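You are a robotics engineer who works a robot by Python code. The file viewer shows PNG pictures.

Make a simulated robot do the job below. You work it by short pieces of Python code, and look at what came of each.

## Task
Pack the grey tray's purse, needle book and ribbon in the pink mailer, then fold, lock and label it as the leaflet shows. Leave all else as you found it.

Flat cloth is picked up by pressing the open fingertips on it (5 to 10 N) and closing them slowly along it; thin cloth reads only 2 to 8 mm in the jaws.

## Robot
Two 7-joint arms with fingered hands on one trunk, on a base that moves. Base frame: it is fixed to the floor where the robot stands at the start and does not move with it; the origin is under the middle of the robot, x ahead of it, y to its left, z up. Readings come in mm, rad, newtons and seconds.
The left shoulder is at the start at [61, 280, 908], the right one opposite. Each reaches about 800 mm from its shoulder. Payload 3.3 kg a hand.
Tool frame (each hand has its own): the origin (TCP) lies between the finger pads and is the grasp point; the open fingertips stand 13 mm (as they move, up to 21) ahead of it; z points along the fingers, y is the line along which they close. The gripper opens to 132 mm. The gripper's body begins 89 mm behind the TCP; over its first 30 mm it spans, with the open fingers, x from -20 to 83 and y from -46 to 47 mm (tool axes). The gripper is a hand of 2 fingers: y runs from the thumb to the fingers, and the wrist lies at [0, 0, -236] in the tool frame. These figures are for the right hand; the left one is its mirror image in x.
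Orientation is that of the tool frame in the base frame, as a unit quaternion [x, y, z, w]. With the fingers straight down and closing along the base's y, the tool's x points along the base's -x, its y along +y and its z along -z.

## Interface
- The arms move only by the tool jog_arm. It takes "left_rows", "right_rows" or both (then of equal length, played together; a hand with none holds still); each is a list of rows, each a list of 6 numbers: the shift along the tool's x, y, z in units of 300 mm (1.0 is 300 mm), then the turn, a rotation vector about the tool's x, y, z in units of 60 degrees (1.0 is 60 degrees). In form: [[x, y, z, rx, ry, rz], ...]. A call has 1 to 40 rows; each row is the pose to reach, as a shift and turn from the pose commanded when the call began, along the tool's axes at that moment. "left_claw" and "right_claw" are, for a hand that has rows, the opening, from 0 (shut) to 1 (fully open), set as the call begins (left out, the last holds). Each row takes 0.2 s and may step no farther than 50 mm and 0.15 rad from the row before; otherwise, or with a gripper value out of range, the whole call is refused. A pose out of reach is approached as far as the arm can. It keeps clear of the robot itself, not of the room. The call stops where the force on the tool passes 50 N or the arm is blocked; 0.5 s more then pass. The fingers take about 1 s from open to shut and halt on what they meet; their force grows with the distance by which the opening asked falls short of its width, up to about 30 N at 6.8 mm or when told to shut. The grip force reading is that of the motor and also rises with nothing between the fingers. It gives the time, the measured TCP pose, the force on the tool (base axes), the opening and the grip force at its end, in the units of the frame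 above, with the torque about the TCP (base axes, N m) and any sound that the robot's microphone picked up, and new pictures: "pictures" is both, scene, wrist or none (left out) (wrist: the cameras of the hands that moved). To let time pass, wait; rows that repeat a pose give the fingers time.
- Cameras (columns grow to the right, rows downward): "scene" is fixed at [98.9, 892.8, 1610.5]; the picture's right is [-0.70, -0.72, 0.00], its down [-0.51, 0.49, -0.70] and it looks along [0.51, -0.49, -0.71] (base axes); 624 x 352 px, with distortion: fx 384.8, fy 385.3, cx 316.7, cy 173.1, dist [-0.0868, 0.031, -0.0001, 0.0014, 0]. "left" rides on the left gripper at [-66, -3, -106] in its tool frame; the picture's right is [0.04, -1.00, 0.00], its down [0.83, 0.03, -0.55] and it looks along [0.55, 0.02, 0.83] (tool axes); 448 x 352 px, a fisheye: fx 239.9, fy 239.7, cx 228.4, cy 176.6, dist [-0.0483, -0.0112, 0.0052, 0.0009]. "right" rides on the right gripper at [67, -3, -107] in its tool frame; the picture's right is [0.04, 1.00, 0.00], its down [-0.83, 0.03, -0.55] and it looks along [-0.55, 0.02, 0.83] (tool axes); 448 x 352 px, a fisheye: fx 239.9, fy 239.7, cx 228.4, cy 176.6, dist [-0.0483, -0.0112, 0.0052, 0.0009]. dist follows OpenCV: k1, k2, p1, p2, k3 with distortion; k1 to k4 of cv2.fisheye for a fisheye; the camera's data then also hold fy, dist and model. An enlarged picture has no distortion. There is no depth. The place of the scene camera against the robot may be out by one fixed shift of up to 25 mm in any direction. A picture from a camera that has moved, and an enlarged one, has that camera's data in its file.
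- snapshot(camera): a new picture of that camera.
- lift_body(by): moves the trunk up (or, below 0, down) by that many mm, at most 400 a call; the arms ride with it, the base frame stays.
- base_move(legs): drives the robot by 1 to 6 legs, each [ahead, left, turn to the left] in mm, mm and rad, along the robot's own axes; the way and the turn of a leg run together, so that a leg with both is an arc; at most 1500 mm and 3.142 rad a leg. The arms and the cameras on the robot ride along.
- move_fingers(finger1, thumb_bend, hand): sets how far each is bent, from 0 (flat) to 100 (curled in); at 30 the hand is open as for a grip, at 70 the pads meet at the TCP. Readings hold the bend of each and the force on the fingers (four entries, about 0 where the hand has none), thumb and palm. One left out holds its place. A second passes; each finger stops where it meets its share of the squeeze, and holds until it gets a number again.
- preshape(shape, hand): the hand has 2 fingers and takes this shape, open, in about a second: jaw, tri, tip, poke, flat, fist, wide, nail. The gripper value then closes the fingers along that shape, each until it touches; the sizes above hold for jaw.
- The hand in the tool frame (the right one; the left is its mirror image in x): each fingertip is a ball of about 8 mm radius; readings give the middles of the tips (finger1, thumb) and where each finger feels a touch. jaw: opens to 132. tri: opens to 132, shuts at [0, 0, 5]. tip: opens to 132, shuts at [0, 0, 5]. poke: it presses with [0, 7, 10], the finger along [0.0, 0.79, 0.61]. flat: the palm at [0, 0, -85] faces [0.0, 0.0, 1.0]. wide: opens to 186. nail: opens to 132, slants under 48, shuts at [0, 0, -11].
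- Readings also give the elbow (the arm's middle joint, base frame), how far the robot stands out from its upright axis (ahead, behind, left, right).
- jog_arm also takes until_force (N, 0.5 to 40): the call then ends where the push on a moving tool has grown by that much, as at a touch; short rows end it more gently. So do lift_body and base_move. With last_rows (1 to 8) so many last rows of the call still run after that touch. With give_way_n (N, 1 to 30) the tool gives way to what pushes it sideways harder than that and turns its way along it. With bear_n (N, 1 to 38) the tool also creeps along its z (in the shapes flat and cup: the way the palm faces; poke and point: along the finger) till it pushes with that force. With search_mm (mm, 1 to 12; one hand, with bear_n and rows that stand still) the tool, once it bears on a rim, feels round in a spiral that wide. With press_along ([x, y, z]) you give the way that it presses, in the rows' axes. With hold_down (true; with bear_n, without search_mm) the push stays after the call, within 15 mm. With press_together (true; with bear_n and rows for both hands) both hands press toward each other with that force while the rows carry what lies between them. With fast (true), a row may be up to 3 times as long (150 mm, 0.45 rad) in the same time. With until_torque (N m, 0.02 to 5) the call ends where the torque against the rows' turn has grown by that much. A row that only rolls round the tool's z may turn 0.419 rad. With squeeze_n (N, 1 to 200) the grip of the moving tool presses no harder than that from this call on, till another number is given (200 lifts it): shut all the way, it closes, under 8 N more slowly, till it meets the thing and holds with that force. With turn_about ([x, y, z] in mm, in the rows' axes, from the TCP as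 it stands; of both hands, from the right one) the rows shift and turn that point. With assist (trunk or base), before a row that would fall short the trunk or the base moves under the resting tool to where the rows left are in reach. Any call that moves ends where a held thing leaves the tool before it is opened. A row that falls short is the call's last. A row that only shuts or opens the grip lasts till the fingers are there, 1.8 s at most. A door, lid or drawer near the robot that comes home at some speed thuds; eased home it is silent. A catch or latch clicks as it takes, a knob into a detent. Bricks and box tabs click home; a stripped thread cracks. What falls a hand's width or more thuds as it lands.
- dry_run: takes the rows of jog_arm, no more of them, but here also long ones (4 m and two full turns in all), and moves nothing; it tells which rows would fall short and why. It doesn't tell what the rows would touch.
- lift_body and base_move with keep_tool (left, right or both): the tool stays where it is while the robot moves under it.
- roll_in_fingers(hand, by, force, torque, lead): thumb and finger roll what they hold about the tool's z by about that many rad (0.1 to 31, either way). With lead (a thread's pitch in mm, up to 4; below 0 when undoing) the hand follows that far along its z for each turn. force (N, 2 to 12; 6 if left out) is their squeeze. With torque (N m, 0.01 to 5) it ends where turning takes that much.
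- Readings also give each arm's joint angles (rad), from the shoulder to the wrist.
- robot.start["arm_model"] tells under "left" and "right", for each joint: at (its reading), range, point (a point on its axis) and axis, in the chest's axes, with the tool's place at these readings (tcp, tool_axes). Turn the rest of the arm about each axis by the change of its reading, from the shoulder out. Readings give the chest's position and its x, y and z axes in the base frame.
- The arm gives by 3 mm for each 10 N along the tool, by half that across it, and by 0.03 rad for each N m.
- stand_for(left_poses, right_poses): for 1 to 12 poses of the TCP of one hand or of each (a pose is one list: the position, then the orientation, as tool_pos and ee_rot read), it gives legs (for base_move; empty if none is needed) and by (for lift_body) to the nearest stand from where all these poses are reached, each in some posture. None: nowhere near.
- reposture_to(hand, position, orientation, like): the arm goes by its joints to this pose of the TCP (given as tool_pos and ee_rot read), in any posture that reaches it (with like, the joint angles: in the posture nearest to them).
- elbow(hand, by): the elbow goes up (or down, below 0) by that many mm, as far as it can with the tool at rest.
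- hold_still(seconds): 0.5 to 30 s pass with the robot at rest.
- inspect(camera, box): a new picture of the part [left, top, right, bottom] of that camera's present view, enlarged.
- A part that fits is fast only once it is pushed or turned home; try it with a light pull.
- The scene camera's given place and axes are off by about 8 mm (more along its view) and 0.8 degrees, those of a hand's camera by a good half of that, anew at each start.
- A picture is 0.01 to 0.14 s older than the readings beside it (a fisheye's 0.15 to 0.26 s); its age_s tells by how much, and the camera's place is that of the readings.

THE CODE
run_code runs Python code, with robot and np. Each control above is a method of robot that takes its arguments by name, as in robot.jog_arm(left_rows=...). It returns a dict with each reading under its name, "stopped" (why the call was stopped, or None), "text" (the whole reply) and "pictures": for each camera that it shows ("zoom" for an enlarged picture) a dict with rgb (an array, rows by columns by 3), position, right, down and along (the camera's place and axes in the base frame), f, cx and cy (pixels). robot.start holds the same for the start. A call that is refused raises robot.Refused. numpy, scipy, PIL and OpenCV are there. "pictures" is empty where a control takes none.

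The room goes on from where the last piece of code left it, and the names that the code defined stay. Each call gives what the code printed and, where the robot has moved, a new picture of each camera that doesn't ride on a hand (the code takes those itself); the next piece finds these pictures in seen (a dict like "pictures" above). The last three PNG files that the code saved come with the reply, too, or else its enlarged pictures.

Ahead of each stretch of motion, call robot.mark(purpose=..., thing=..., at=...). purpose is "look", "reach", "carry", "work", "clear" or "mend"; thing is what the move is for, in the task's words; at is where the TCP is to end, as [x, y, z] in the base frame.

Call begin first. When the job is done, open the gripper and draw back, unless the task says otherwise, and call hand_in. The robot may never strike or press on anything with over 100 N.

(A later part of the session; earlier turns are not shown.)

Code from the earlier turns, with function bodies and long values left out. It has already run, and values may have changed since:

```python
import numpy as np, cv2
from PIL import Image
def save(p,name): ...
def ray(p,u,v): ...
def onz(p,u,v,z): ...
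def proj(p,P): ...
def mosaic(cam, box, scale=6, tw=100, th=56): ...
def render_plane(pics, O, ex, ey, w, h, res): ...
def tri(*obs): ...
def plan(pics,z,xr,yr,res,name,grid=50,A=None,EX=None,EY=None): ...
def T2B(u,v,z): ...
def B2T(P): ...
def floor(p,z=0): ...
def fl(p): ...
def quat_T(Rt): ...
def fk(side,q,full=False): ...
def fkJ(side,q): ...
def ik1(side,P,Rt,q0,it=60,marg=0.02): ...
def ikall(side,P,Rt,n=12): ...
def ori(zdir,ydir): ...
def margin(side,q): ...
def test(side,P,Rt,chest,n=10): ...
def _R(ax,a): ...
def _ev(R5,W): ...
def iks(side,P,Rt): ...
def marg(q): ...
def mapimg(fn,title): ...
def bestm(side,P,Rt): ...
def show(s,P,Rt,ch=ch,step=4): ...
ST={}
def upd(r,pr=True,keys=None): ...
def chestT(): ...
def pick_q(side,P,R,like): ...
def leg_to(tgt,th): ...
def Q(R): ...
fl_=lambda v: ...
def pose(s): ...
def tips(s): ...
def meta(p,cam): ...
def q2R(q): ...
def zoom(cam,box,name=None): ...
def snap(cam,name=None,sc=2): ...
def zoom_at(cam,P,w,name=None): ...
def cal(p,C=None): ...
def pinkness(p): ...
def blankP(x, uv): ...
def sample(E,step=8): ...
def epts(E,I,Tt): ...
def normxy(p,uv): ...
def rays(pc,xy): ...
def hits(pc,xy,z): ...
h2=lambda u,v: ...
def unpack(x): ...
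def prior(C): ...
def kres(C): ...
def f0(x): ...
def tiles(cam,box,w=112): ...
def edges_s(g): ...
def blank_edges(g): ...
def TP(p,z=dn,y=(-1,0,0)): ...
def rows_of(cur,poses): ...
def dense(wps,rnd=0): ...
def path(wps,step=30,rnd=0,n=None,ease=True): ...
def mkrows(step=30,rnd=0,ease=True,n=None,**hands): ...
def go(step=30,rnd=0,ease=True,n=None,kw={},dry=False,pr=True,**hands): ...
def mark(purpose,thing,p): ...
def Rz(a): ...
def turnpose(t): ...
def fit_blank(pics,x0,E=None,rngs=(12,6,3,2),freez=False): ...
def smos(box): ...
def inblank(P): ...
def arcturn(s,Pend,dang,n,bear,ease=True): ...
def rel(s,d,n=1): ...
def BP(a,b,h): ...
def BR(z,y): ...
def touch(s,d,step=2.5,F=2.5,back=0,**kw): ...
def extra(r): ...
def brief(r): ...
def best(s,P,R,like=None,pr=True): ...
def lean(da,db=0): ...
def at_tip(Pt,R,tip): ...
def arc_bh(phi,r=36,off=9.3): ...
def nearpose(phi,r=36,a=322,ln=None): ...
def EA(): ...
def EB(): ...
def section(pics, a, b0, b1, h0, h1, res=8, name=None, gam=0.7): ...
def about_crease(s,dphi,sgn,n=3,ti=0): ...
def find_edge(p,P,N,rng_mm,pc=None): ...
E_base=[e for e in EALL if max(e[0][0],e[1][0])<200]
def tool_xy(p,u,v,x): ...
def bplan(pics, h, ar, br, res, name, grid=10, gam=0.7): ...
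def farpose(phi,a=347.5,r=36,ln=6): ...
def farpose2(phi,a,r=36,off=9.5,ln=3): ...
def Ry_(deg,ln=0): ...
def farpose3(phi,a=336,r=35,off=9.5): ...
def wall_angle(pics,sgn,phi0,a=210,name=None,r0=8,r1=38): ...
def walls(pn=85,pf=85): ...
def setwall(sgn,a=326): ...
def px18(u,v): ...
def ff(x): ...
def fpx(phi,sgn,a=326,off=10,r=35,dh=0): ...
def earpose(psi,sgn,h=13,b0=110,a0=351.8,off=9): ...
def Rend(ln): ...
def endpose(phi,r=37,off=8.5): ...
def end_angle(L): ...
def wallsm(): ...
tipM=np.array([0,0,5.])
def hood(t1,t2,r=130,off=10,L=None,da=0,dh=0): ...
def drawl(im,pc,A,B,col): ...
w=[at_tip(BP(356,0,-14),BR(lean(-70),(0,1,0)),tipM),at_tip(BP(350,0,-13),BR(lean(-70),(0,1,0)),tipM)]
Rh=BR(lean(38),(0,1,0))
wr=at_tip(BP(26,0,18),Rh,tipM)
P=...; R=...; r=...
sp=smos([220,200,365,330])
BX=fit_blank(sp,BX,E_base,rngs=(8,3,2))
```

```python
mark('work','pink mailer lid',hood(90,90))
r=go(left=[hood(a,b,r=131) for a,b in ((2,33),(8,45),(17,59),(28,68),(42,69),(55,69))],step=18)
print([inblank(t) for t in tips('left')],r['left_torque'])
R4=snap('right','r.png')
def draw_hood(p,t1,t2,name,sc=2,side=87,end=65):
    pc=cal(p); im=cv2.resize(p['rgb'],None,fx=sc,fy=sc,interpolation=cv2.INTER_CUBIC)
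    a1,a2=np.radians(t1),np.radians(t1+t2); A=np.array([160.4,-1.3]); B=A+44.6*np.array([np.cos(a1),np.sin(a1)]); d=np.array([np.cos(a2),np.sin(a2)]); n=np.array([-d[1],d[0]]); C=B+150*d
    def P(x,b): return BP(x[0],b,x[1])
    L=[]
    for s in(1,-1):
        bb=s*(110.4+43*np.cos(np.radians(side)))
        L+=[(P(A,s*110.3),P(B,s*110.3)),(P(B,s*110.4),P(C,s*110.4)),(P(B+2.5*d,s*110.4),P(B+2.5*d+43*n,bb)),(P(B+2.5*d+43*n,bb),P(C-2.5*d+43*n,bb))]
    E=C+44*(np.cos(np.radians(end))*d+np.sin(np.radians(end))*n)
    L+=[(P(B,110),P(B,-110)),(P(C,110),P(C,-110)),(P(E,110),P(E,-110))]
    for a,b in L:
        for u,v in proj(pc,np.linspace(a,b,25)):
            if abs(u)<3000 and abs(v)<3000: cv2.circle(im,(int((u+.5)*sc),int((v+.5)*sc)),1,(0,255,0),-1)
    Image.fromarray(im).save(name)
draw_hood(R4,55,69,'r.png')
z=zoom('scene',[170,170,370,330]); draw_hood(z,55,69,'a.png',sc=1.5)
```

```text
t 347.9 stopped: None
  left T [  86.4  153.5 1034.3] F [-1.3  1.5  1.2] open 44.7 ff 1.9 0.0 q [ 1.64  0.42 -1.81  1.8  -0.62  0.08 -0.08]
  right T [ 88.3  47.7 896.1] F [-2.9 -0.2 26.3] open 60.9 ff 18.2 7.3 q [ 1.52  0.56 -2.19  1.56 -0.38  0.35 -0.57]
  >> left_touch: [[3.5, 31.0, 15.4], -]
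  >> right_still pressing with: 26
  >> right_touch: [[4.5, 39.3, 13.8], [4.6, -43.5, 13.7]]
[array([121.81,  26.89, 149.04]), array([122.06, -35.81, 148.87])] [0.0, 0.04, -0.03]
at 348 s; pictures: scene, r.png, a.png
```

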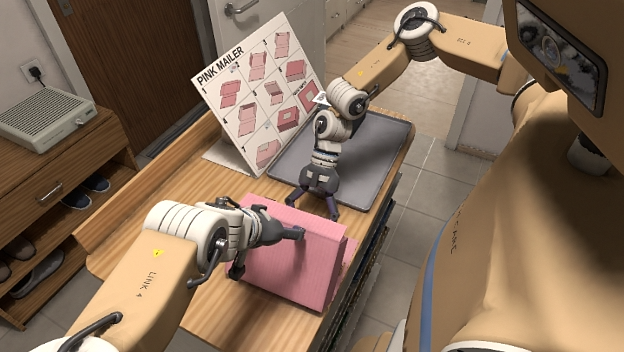

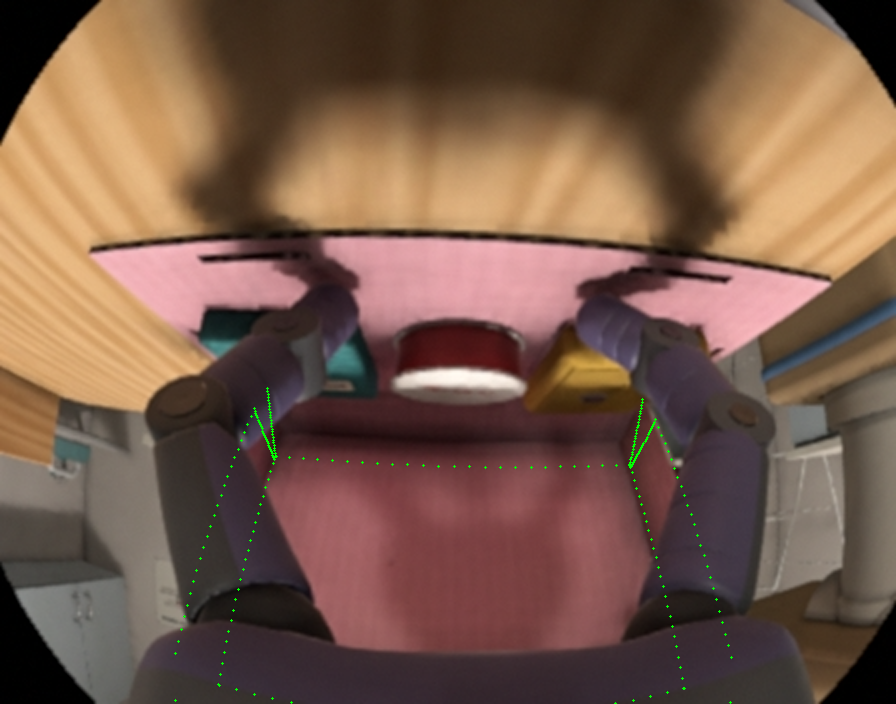

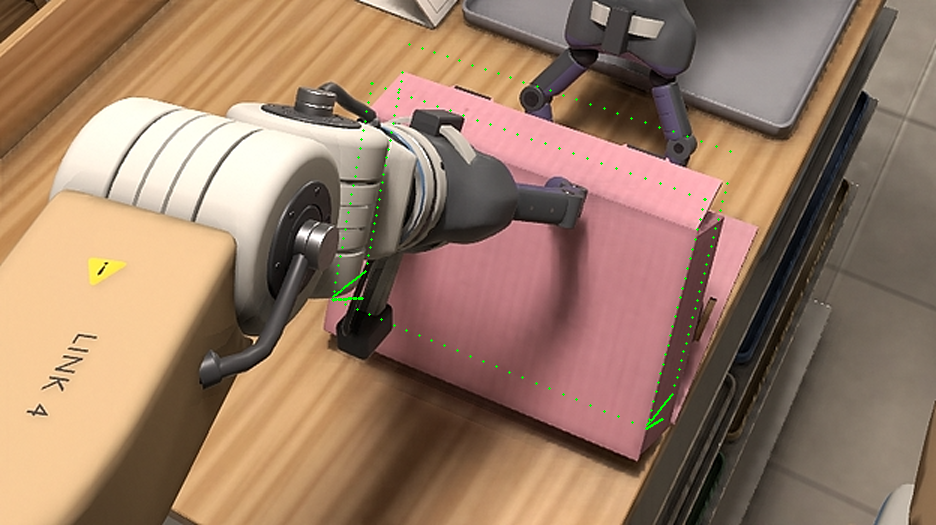

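```python
def onb(p,u,v,b):
    pc=cal(p); d=rays(pc,normxy(p,(u,v)))[0]; o=pc['position']; t=(BP(0,b,0)-o)@EB()/(d@EB()); return inblank(o+t*d)
B_=onb(z,640/1.5,460/1.5,111); C_=onb(z,697/1.5,232/1.5,111); print(B_,C_)
print('t1',np.degrees(np.arctan2(B_[2]+1.3,B_[0]-160.4)),'len',np.hypot(B_[2]+1.3,B_[0]-160.4),'lid',np.degrees(np.arctan2(C_[2]-B_[2],C_[0]-B_[0])),np.linalg.norm(C_-B_))
z2=zoom('scene',[285,225,365,320],'b.png'); L4=snap('left','l.png')
```

```text
[196.51 111.    13.34] [114.14 111.   143.18]
t1 22.067080166545416 len 38.96576981099381 lid 122.38997265751226 153.76711380823397
at 348 s; pictures: b.png, l.png
```

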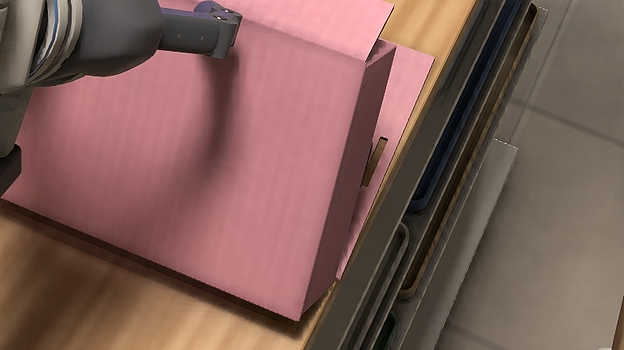

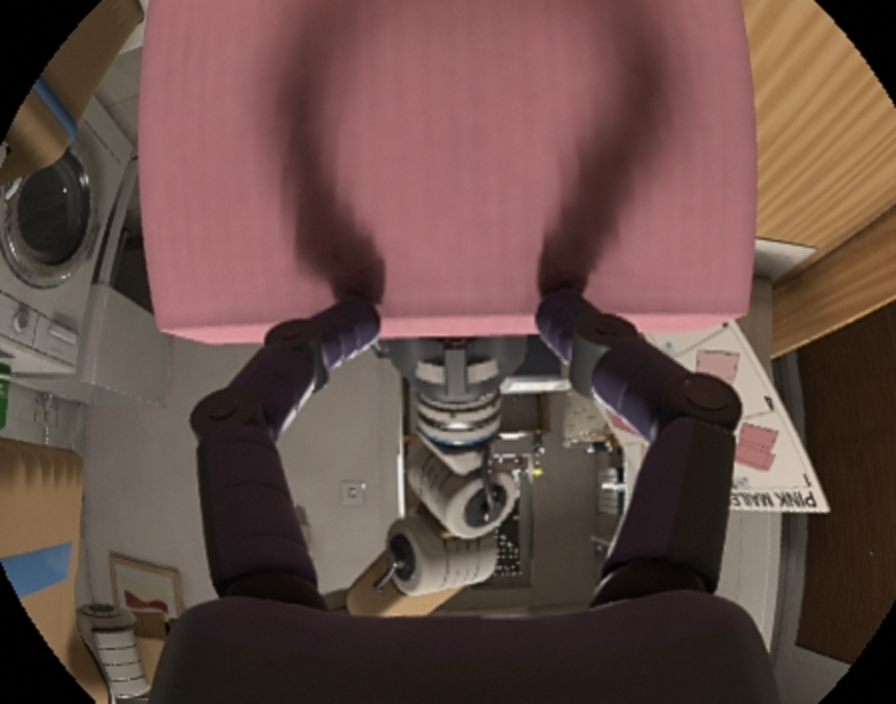

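```python
def Lp(a,h,L=44,b=0): return at_tip(BP(a,b,h),BR(lean(-L),(0,1,0)),tipM)
mark('mend','pink mailer back wall',Lp(223,13))
r=go(left=[Lp(150,140),Lp(188,118),Lp(222,62),Lp(226,26),Lp(224,13)],step=22,rnd=10)
print([inblank(t) for t in tips('left')])
L4=snap('left','l.png'); z=zoom('scene',[170,190,370,350],'a.png'); R4=snap('right','r.png')
```

```text
t 351.3 stopped: None
  left T [ 76.8 253.4 897.8] F [ 0.6 -0.6 -0.3] open 45.6 ff 0.0 0.1 q [ 1.33  0.66 -1.97  1.71 -0.38  0.12 -0.53]
  right T [ 88.6  47.8 896.2] F [-2.7 -2.1 25.7] open 60.1 ff 17.5 8.3 q [ 1.52  0.56 -2.19  1.56 -0.38  0.35 -0.57]
  >> right_still pressing with: 26
  >> right_touch: [[5.1, 39.5, 14.6], [4.7, -44.2, 14.3]]
[array([221.81,  31.28,  12.61]), array([222.21, -31.42,  12.6 ])]
at 351 s; pictures: scene, l.png, a.png, r.png
```

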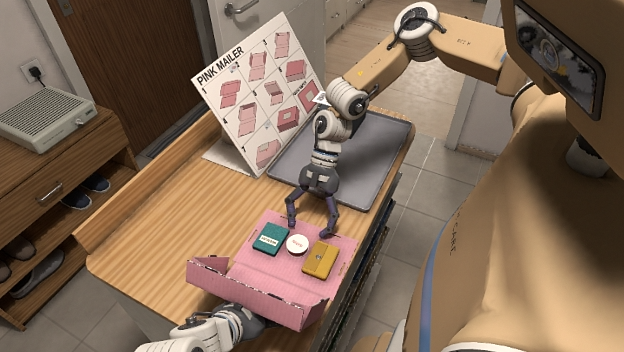

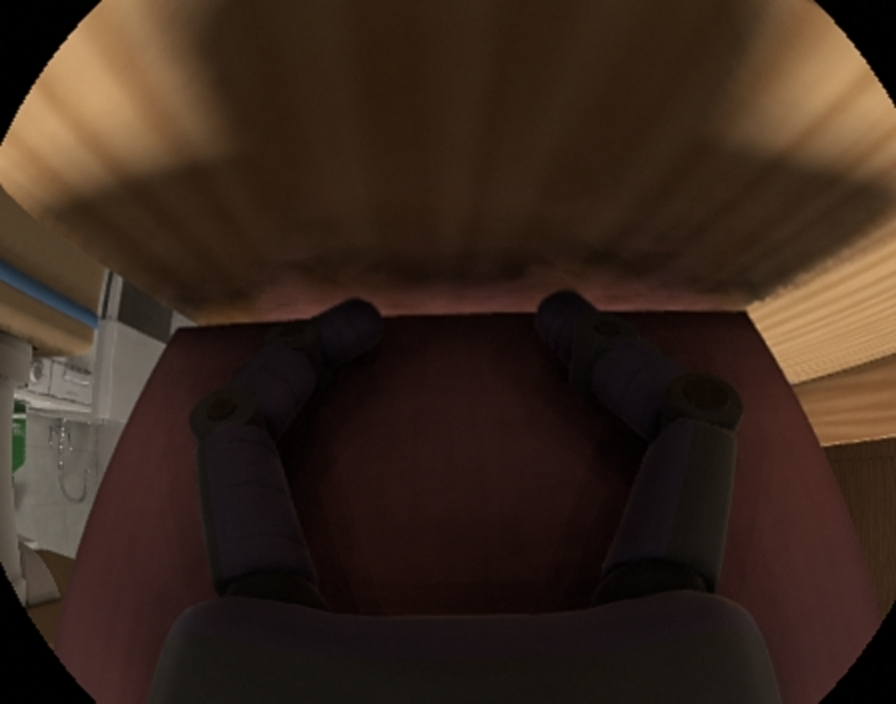

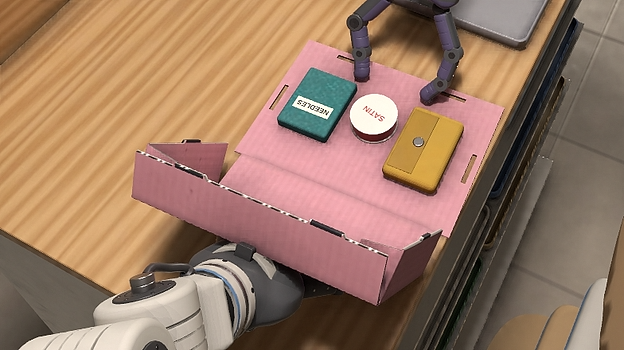

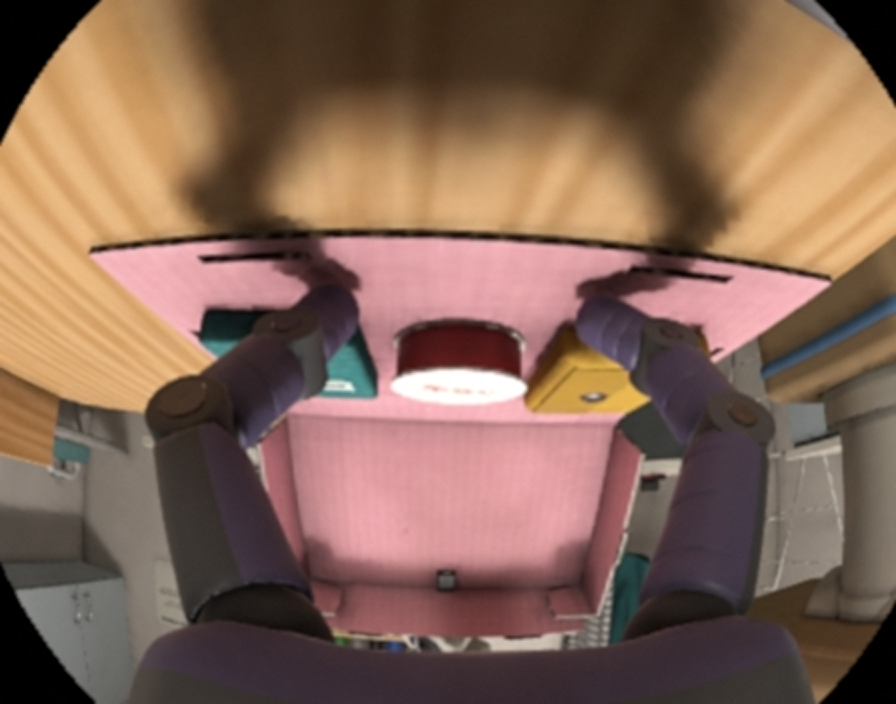

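```python
mark('work','pink mailer back wall',hood(82,63,r=13,off=10.5,L=42))
r=go(left=[hood(t,63,r=13,off=10.5,L=43) for t in (12,22,32,42,52)],step=5,ease=False,kw=dict(until_force=16))
print([inblank(t) for t in tips('left')])
R4=snap('right'); draw_hood(R4,52,63,'r.png')
z=zoom('scene',[170,170,370,330]); draw_hood(z,52,63,'a.png',sc=1.5)
```

```text
t 353.7 stopped: None
  left T [ 79.2 226.  935.1] F [ 0.2  5.3 -0.4] open 46.2 ff 4.5 0.4 q [ 1.42  0.61 -1.92  1.78 -0.47  0.06 -0.41]
  right T [ 88.5  47.3 896.5] F [-1.9 -3.3 27.1] open 59.9 ff 20.0 6.5 q [ 1.52  0.56 -2.19  1.56 -0.38  0.35 -0.57]
  >> left_touch: [[4.4, 31.4, 13.8], [5.5, -34.7, 13.6]]
  >> right_still pressing with: 26
  >> right_touch: [[4.7, 39.4, 14.8], [5.6, -43.0, 14.3]]
[array([194.6 ,  30.32,  49.69]), array([195.48, -32.29,  49.32])]
at 354 s; pictures: scene, r.png, a.png
```

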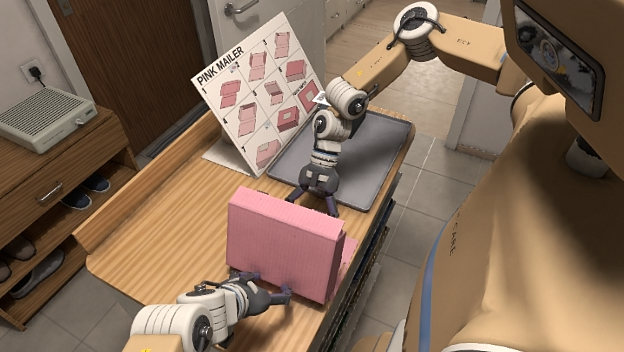

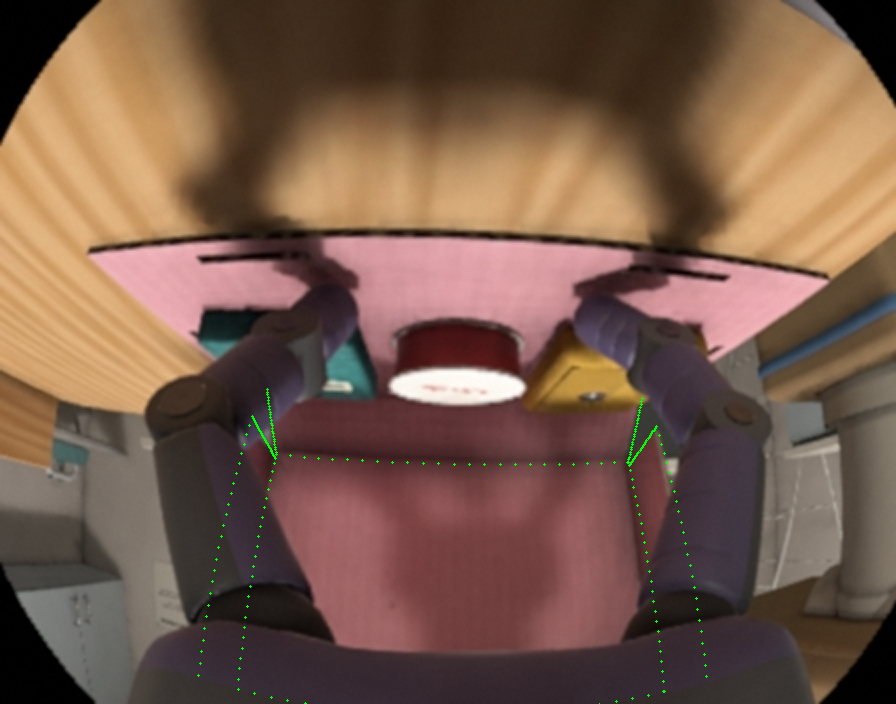

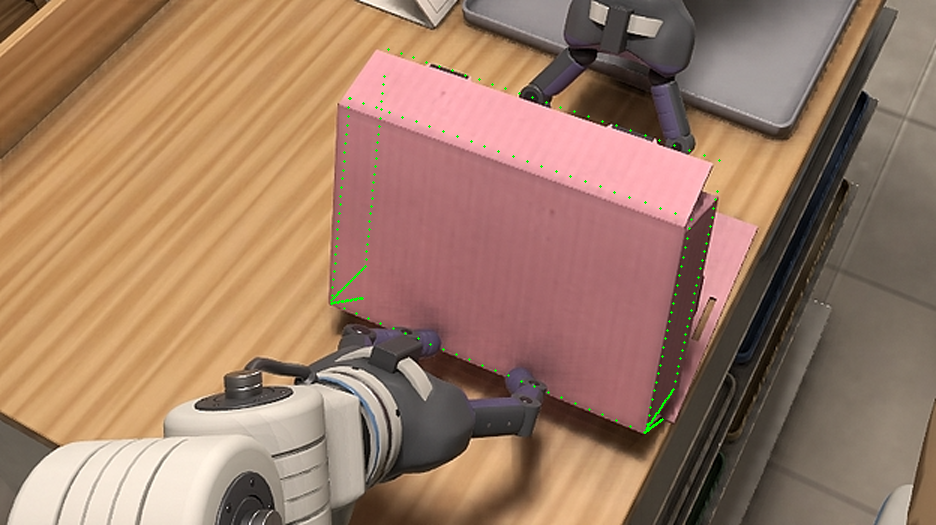

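```python
r=go(left=[hood(t,62,r=13,off=10.5,L=42) for t in (62,72,80,87)],step=5,ease=False,kw=dict(until_force=12))
print([inblank(t) for t in tips('left')])
R4=snap('right'); draw_hood(R4,87,60,'r.png')
z=zoom('scene',[190,160,390,320]); draw_hood(z,87,60,'a.png',sc=1.5)
```

```text
t 355.8 stopped: None
  left T [ 80.3 185.1 946.3] F [0.3 2.  3.8] open 46.0 ff 3.9 1.1 q [ 1.43  0.49 -1.91  1.74 -0.48  0.02 -0.32]
  right T [ 88.9  47.6 896.1] F [-2.6 -1.6 24.7] open 60.1 ff 18.1 7.3 q [ 1.51  0.56 -2.19  1.55 -0.37  0.35 -0.57]
  >> left_touch: [[-4.7, 30.0, 13.7], [-4.7, -35.4, 13.9]]
  >> right_still pressing with: 26
  >> right_touch: [[4.6, 38.6, 14.0], [5.8, -43.7, 13.0]]
[array([153.4 ,  31.32,  60.98]), array([154.87, -31.27,  60.41])]
at 356 s; pictures: scene, r.png, a.png
```

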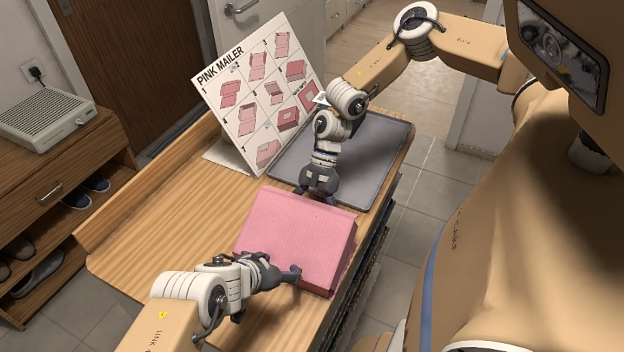

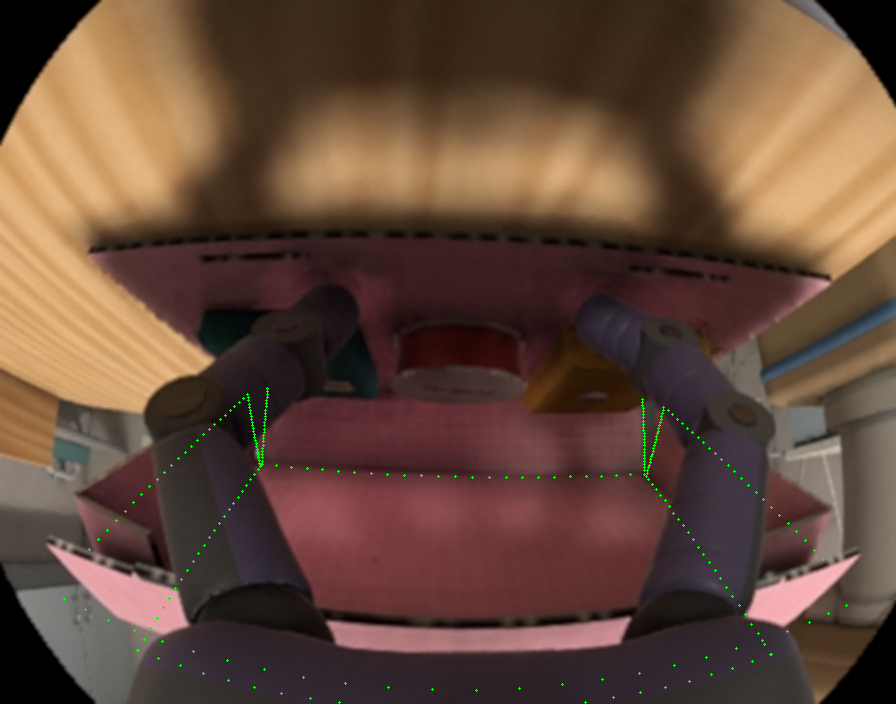

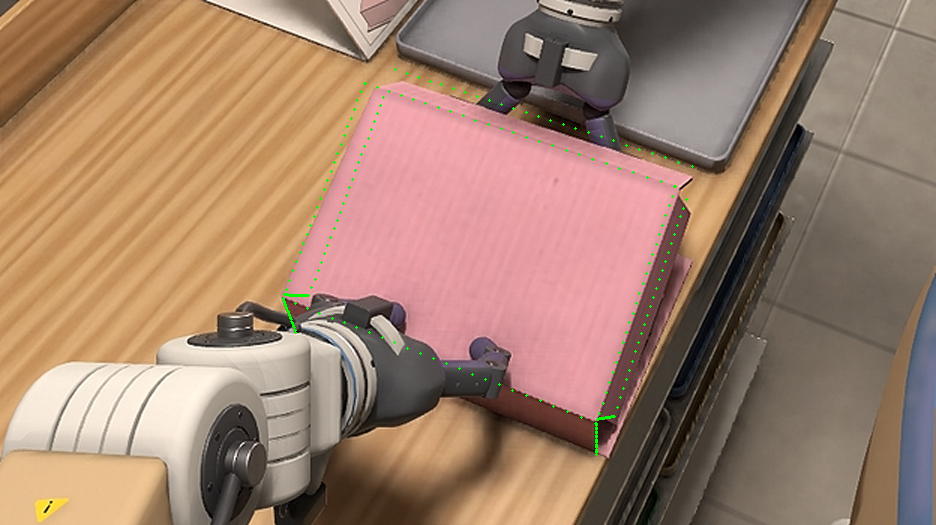

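```python
mark('work','pink mailer lid',hood(78,68,r=72,off=10.5,L=42))
r=go(left=[hood(83,65,r=32,off=10.5,L=42),hood(79,67,r=54,off=10.5,L=42),hood(77,69,r=72,off=10.5,L=42)],step=12)
print([inblank(t) for t in tips('left')])
P,R=pose('right'); wr=at_tip(BP(-42,0,22),R,tipM)
mark('clear','pink mailer',wr)
r=go(right=[(P+[0,0,9]-EA()*6,R),wr],step=16,rnd=5)
print([inblank(t) for t in tips('right')])
sp=smos([220,200,365,330]); x1=fit_blank(sp,BX,E_base[:1]+[e for e in E_base if e[0][0]<160],rngs=(8,3,2))
R4=snap('right'); draw_hood(R4,77,69,'r.png')
z=zoom('scene',[190,160,390,320]); draw_hood(z,77,69,'a.png',sc=1.5)
```

```text
t 357.6 stopped: None
  left T [ 83.1 146.1 974.9] F [-0.1  0.9  0.8] open 45.0 ff 1.3 0.0 q [ 1.48  0.38 -1.85  1.71 -0.55  0.01 -0.22]
  right T [ 89.1  47.4 896.3] F [-3.2 -1.3 25.8] open 59.9 ff 17.6 8.0 q [ 1.51  0.56 -2.19  1.55 -0.37  0.35 -0.57]
  >> left_touch: [[-5.5, 30.8, 14.8], -]
  >> right_still pressing with: 26
  >> right_touch: [[5.9, 38.6, 14.1], [5.0, -42.4, 14.2]]
[array([114.4 ,  30.45,  88.7 ]), array([115.2 , -31.76,  89.52])]
t 360.3 stopped: None
  left T [ 84.7 145.  974.4] F [-0.1  0.9  0.8] open 46.6 ff 1.1 0.4 q [ 1.49  0.38 -1.85  1.73 -0.55  0.01 -0.21]
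  right T [ 89.7 -16.4 897.7] F [-0.3 -0.8  0.1] open 59.9 ff 0.0 0.0 q [ 1.54  0.71 -2.2   1.56 -0.44  0.42 -0.7 ]
  >> left_touch: [[-4.7, 31.0, 14.0], [-5.2, -34.8, 14.1]]
[array([-41.25,  39.03,  12.06]), array([-40.66, -37.56,  12.39])]
Traceback (most recent call last):
  File "code95", line 9, in <module>
    sp=smos([220,200,365,330]); x1=fit_blank(sp,BX,E_base[:1]+[e for e in E_base if e[0][0]<160],rngs=(8,3,2))
                                   ~~~~~~~~~^^^^^^^^^^^^^^^^^^^^^^^^^^^^^^^^^^^^^^^^^^^^^^^^^^^^^^^^^^^^^^^^^^
  File "code27", line 12, in fit_blank
    s=least_squares(f,x if freez else x[:3],loss='soft_l1',f_scale=.5,x_scale='jac'); x[:len(s.x)]=s.x
  File "code27", line 11, in f
    return np.concatenate([((hits(pc,xy,xx[3])-P[ok])*N3[ok]).sum(1) for pc,xy,ok in obs])
           ~~~~~~~~~~~~~~^^^^^^^^^^^^^^^^^^^^^^^^^^^^^^^^^^^^^^^^^^^^^^^^^^^^^^^^^^^^^^^^^
ValueError: need at least one array to concatenate
at 360 s; pictures: scene, 705_zoom.png, 706_zoom.png, 707_zoom.png
```

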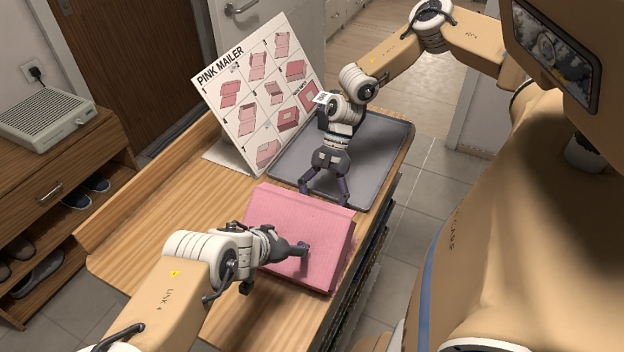

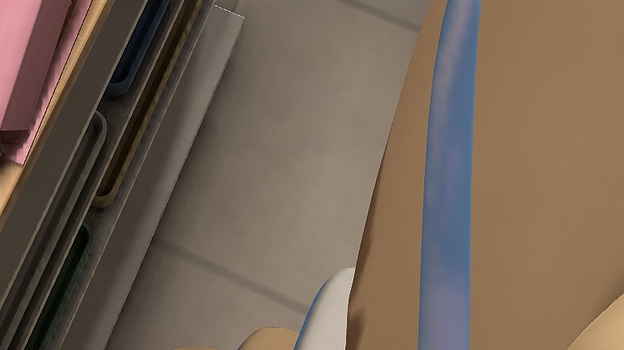

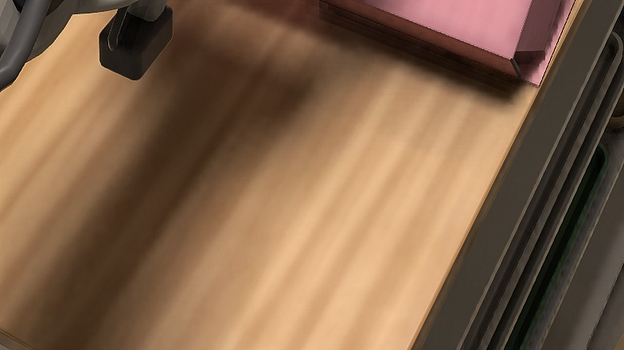

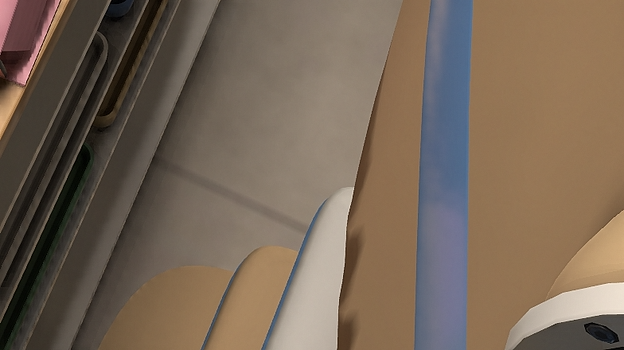

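```python
import inspect as _i
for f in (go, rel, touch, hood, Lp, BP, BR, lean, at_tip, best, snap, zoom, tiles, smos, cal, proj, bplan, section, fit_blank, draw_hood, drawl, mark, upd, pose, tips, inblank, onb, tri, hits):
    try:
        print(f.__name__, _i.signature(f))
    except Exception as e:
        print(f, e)
print(BX)
print(ST.keys())
for s in ('left','right'):
    print(s, inblank(pose(s)[0]), [inblank(t) for t in tips(s)])
pS=snap('scene','S'); pL=snap('left','L'); pR=snap('right','R')
```

```text
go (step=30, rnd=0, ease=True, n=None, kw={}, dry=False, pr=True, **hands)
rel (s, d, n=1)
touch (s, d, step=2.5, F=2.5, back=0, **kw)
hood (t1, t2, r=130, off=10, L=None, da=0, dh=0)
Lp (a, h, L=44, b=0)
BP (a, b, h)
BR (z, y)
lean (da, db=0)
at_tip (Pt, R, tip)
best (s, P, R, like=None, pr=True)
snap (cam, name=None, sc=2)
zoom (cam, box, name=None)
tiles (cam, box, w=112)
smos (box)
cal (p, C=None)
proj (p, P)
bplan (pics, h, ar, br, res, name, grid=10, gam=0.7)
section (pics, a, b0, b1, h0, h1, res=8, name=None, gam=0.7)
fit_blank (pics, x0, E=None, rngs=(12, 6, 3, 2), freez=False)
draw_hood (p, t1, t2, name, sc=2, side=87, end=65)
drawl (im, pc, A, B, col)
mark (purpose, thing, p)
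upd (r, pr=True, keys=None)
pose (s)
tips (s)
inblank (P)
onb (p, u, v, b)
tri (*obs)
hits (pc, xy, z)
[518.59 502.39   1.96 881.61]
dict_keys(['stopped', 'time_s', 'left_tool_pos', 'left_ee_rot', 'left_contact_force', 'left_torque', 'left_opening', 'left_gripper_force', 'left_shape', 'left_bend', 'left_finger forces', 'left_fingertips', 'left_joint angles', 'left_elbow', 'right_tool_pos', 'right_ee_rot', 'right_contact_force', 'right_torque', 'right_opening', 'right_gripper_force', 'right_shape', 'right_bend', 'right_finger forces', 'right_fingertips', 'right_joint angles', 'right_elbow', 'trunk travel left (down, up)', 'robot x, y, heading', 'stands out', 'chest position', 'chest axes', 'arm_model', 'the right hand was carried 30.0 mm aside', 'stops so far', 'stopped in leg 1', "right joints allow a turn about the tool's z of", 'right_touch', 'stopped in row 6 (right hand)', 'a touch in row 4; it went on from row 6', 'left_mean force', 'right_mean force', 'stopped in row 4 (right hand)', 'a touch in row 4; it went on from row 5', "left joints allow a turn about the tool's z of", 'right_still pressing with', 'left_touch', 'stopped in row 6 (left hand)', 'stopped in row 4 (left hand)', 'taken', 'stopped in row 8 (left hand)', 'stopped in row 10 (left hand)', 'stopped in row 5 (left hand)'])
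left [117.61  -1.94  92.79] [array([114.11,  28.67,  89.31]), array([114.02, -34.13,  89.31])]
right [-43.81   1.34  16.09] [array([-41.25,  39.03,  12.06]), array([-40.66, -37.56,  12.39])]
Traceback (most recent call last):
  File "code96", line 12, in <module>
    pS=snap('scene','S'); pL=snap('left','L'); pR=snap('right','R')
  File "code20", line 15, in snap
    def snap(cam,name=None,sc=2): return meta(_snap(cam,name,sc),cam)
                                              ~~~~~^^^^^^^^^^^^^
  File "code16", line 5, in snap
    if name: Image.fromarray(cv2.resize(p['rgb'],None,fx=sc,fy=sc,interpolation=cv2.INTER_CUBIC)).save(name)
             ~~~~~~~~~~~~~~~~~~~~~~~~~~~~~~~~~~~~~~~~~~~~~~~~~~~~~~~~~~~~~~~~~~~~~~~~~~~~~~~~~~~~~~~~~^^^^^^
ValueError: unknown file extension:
at 360 s; pictures: none, as the robot has not moved
```

```python
pS=snap('scene','S.png'); pL=snap('left','L.png'); pR=snap('right','R.png')
```

```text
at 360 s; pictures: S.png, L.png, R.png
```

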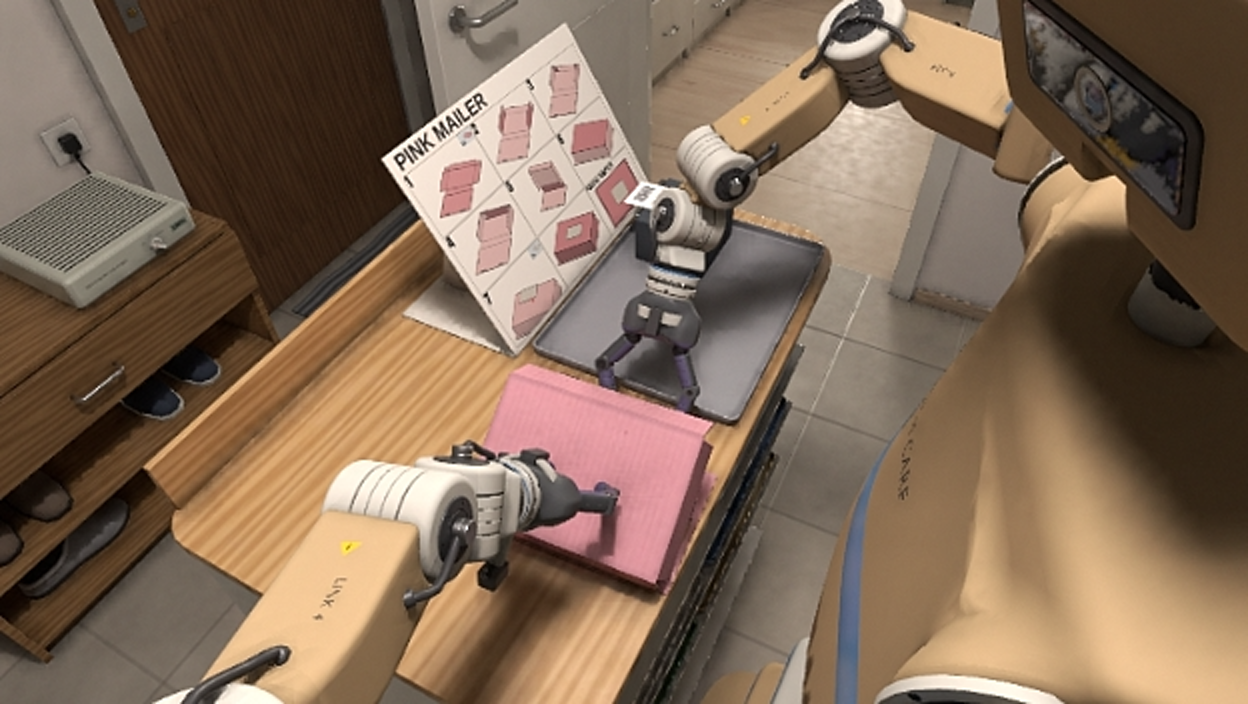

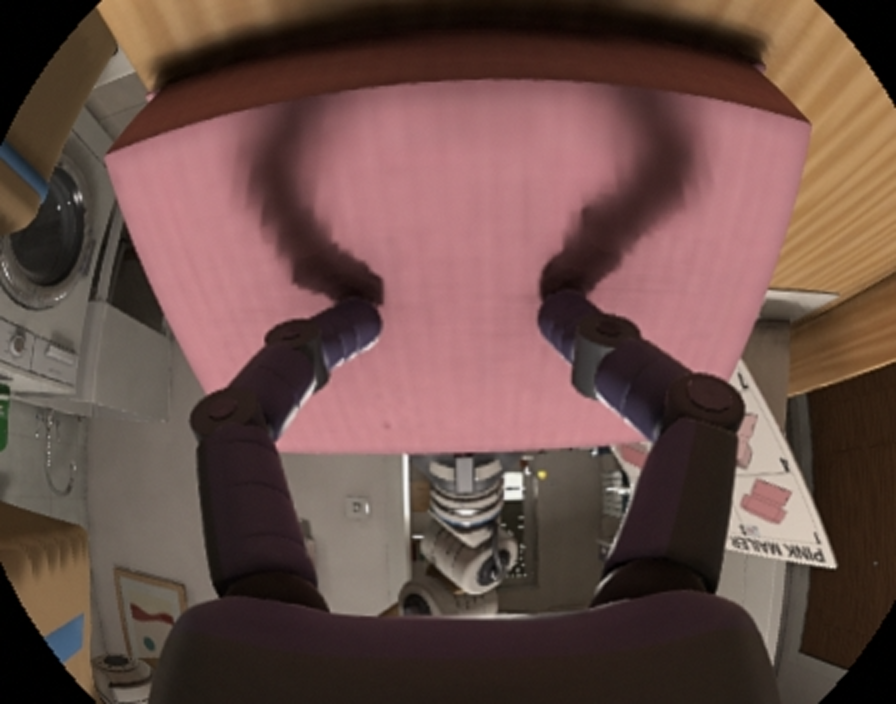

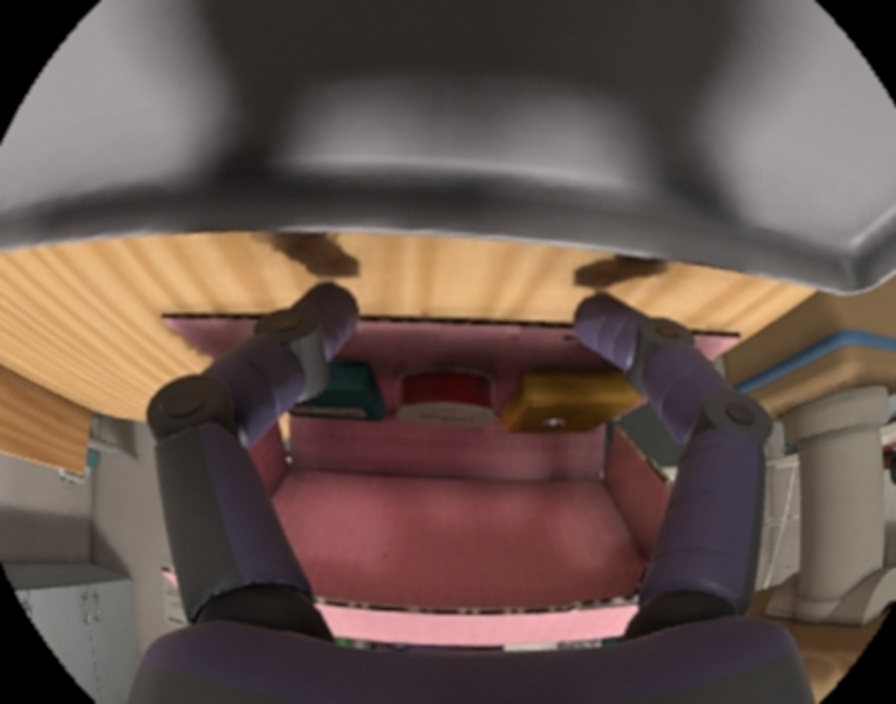

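```python
draw_hood(pR,77,69,'hR.png',sc=2)
draw_hood(pL,77,69,'hL.png',sc=2)
z=zoom('scene',[230,170,370,305]); print(z['rgb'].shape)
draw_hood(z,77,69,'hS.png',sc=2)
print(E_base)
```

```text
(350, 624, 3)
[((0, -114), (0, 114), (-1, 0)), ((4, np.float64(119.27599848703557)), (153, np.float64(119.27599848703557)), (0, 1)), ((np.float64(160.35703534058374), 113), (np.float64(160.35703534058374), 115.5), (1, 0)), ((165, np.float64(110.27584948561787)), (196, np.float64(110.27584948561787)), (0, 1)), ((4, np.float64(-119.27599848703557)), (153, np.float64(-119.27599848703557)), (0, -1)), ((np.float64(160.35703534058374), -113), (np.float64(160.35703534058374), -115.5), (1, 0)), ((165, np.float64(-110.27584948561787)), (196, np.float64(-110.27584948561787)), (0, -1))]
at 360 s; pictures: hR.png, hL.png, hS.png
```

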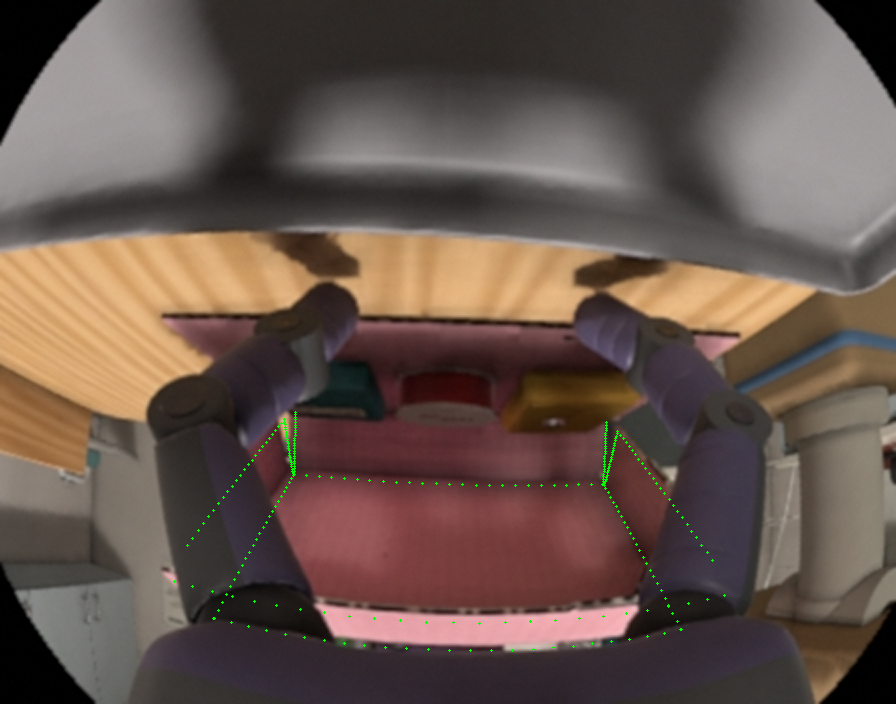

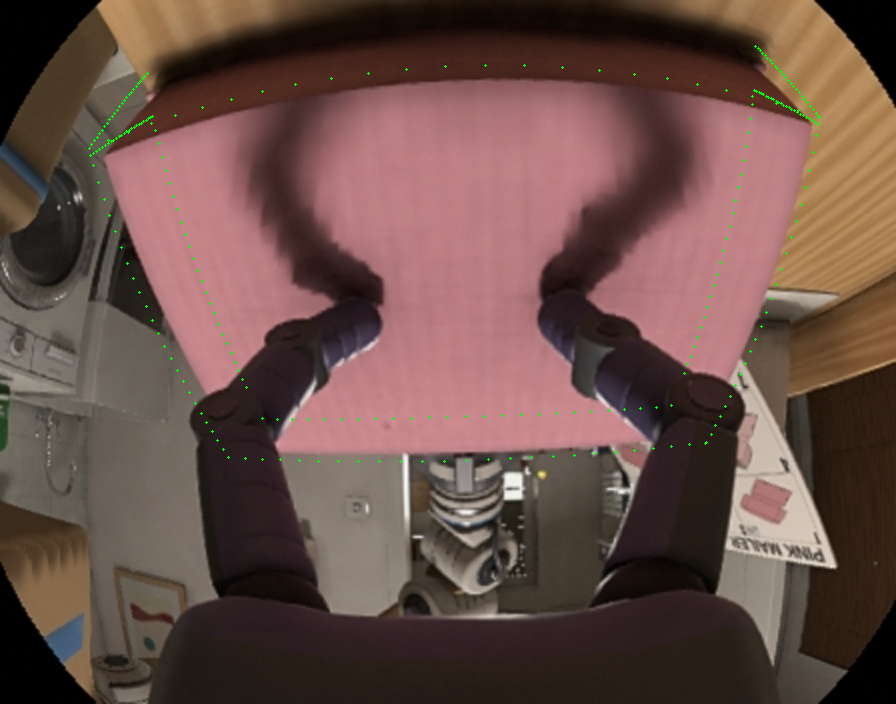

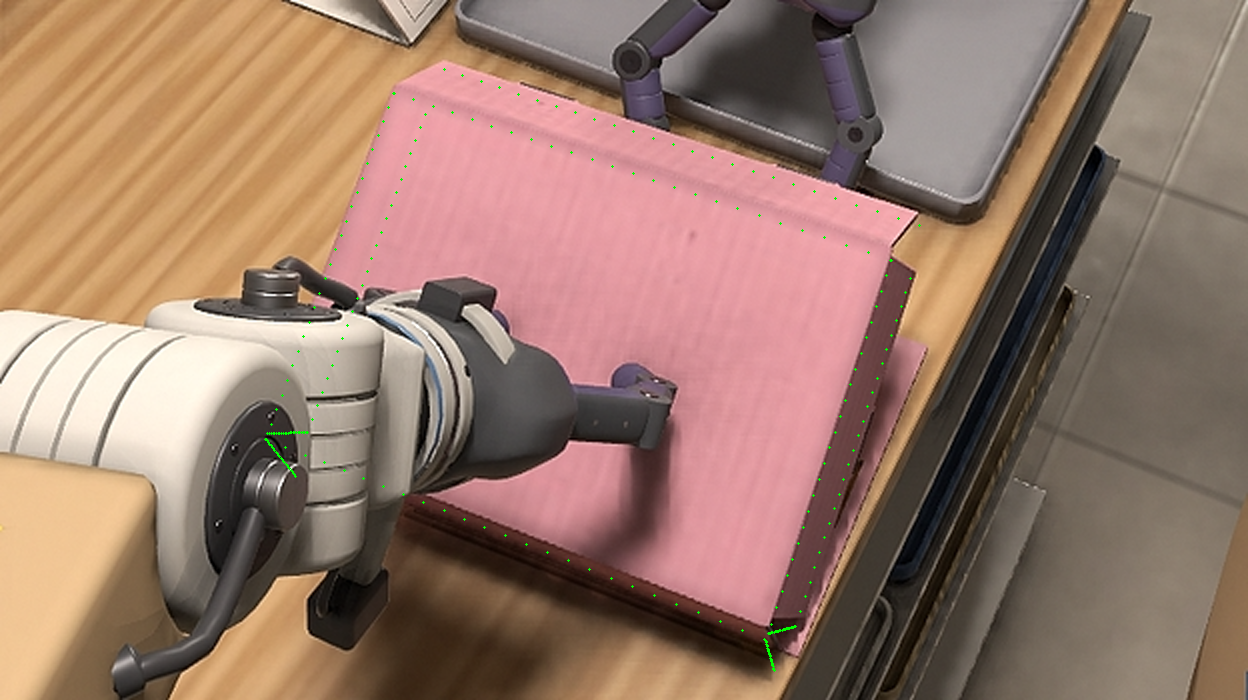

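```python
z1=zoom('right',[270,140,390,300],'z1.png'); z2=zoom('right',[70,140,190,300],'z2.png')
draw_hood(z1,77,69,'z1.png',sc=2); draw_hood(z2,77,69,'z2.png',sc=2)
z3=zoom('scene',[330,200,375,305]); draw_hood(z3,77,69,'z3.png',sc=2)
print(z1['rgb'].shape,z3['rgb'].shape)
```

```text
(448, 448, 3) (350, 624, 3)
at 360 s; pictures: z1.png, z2.png, z3.png
```

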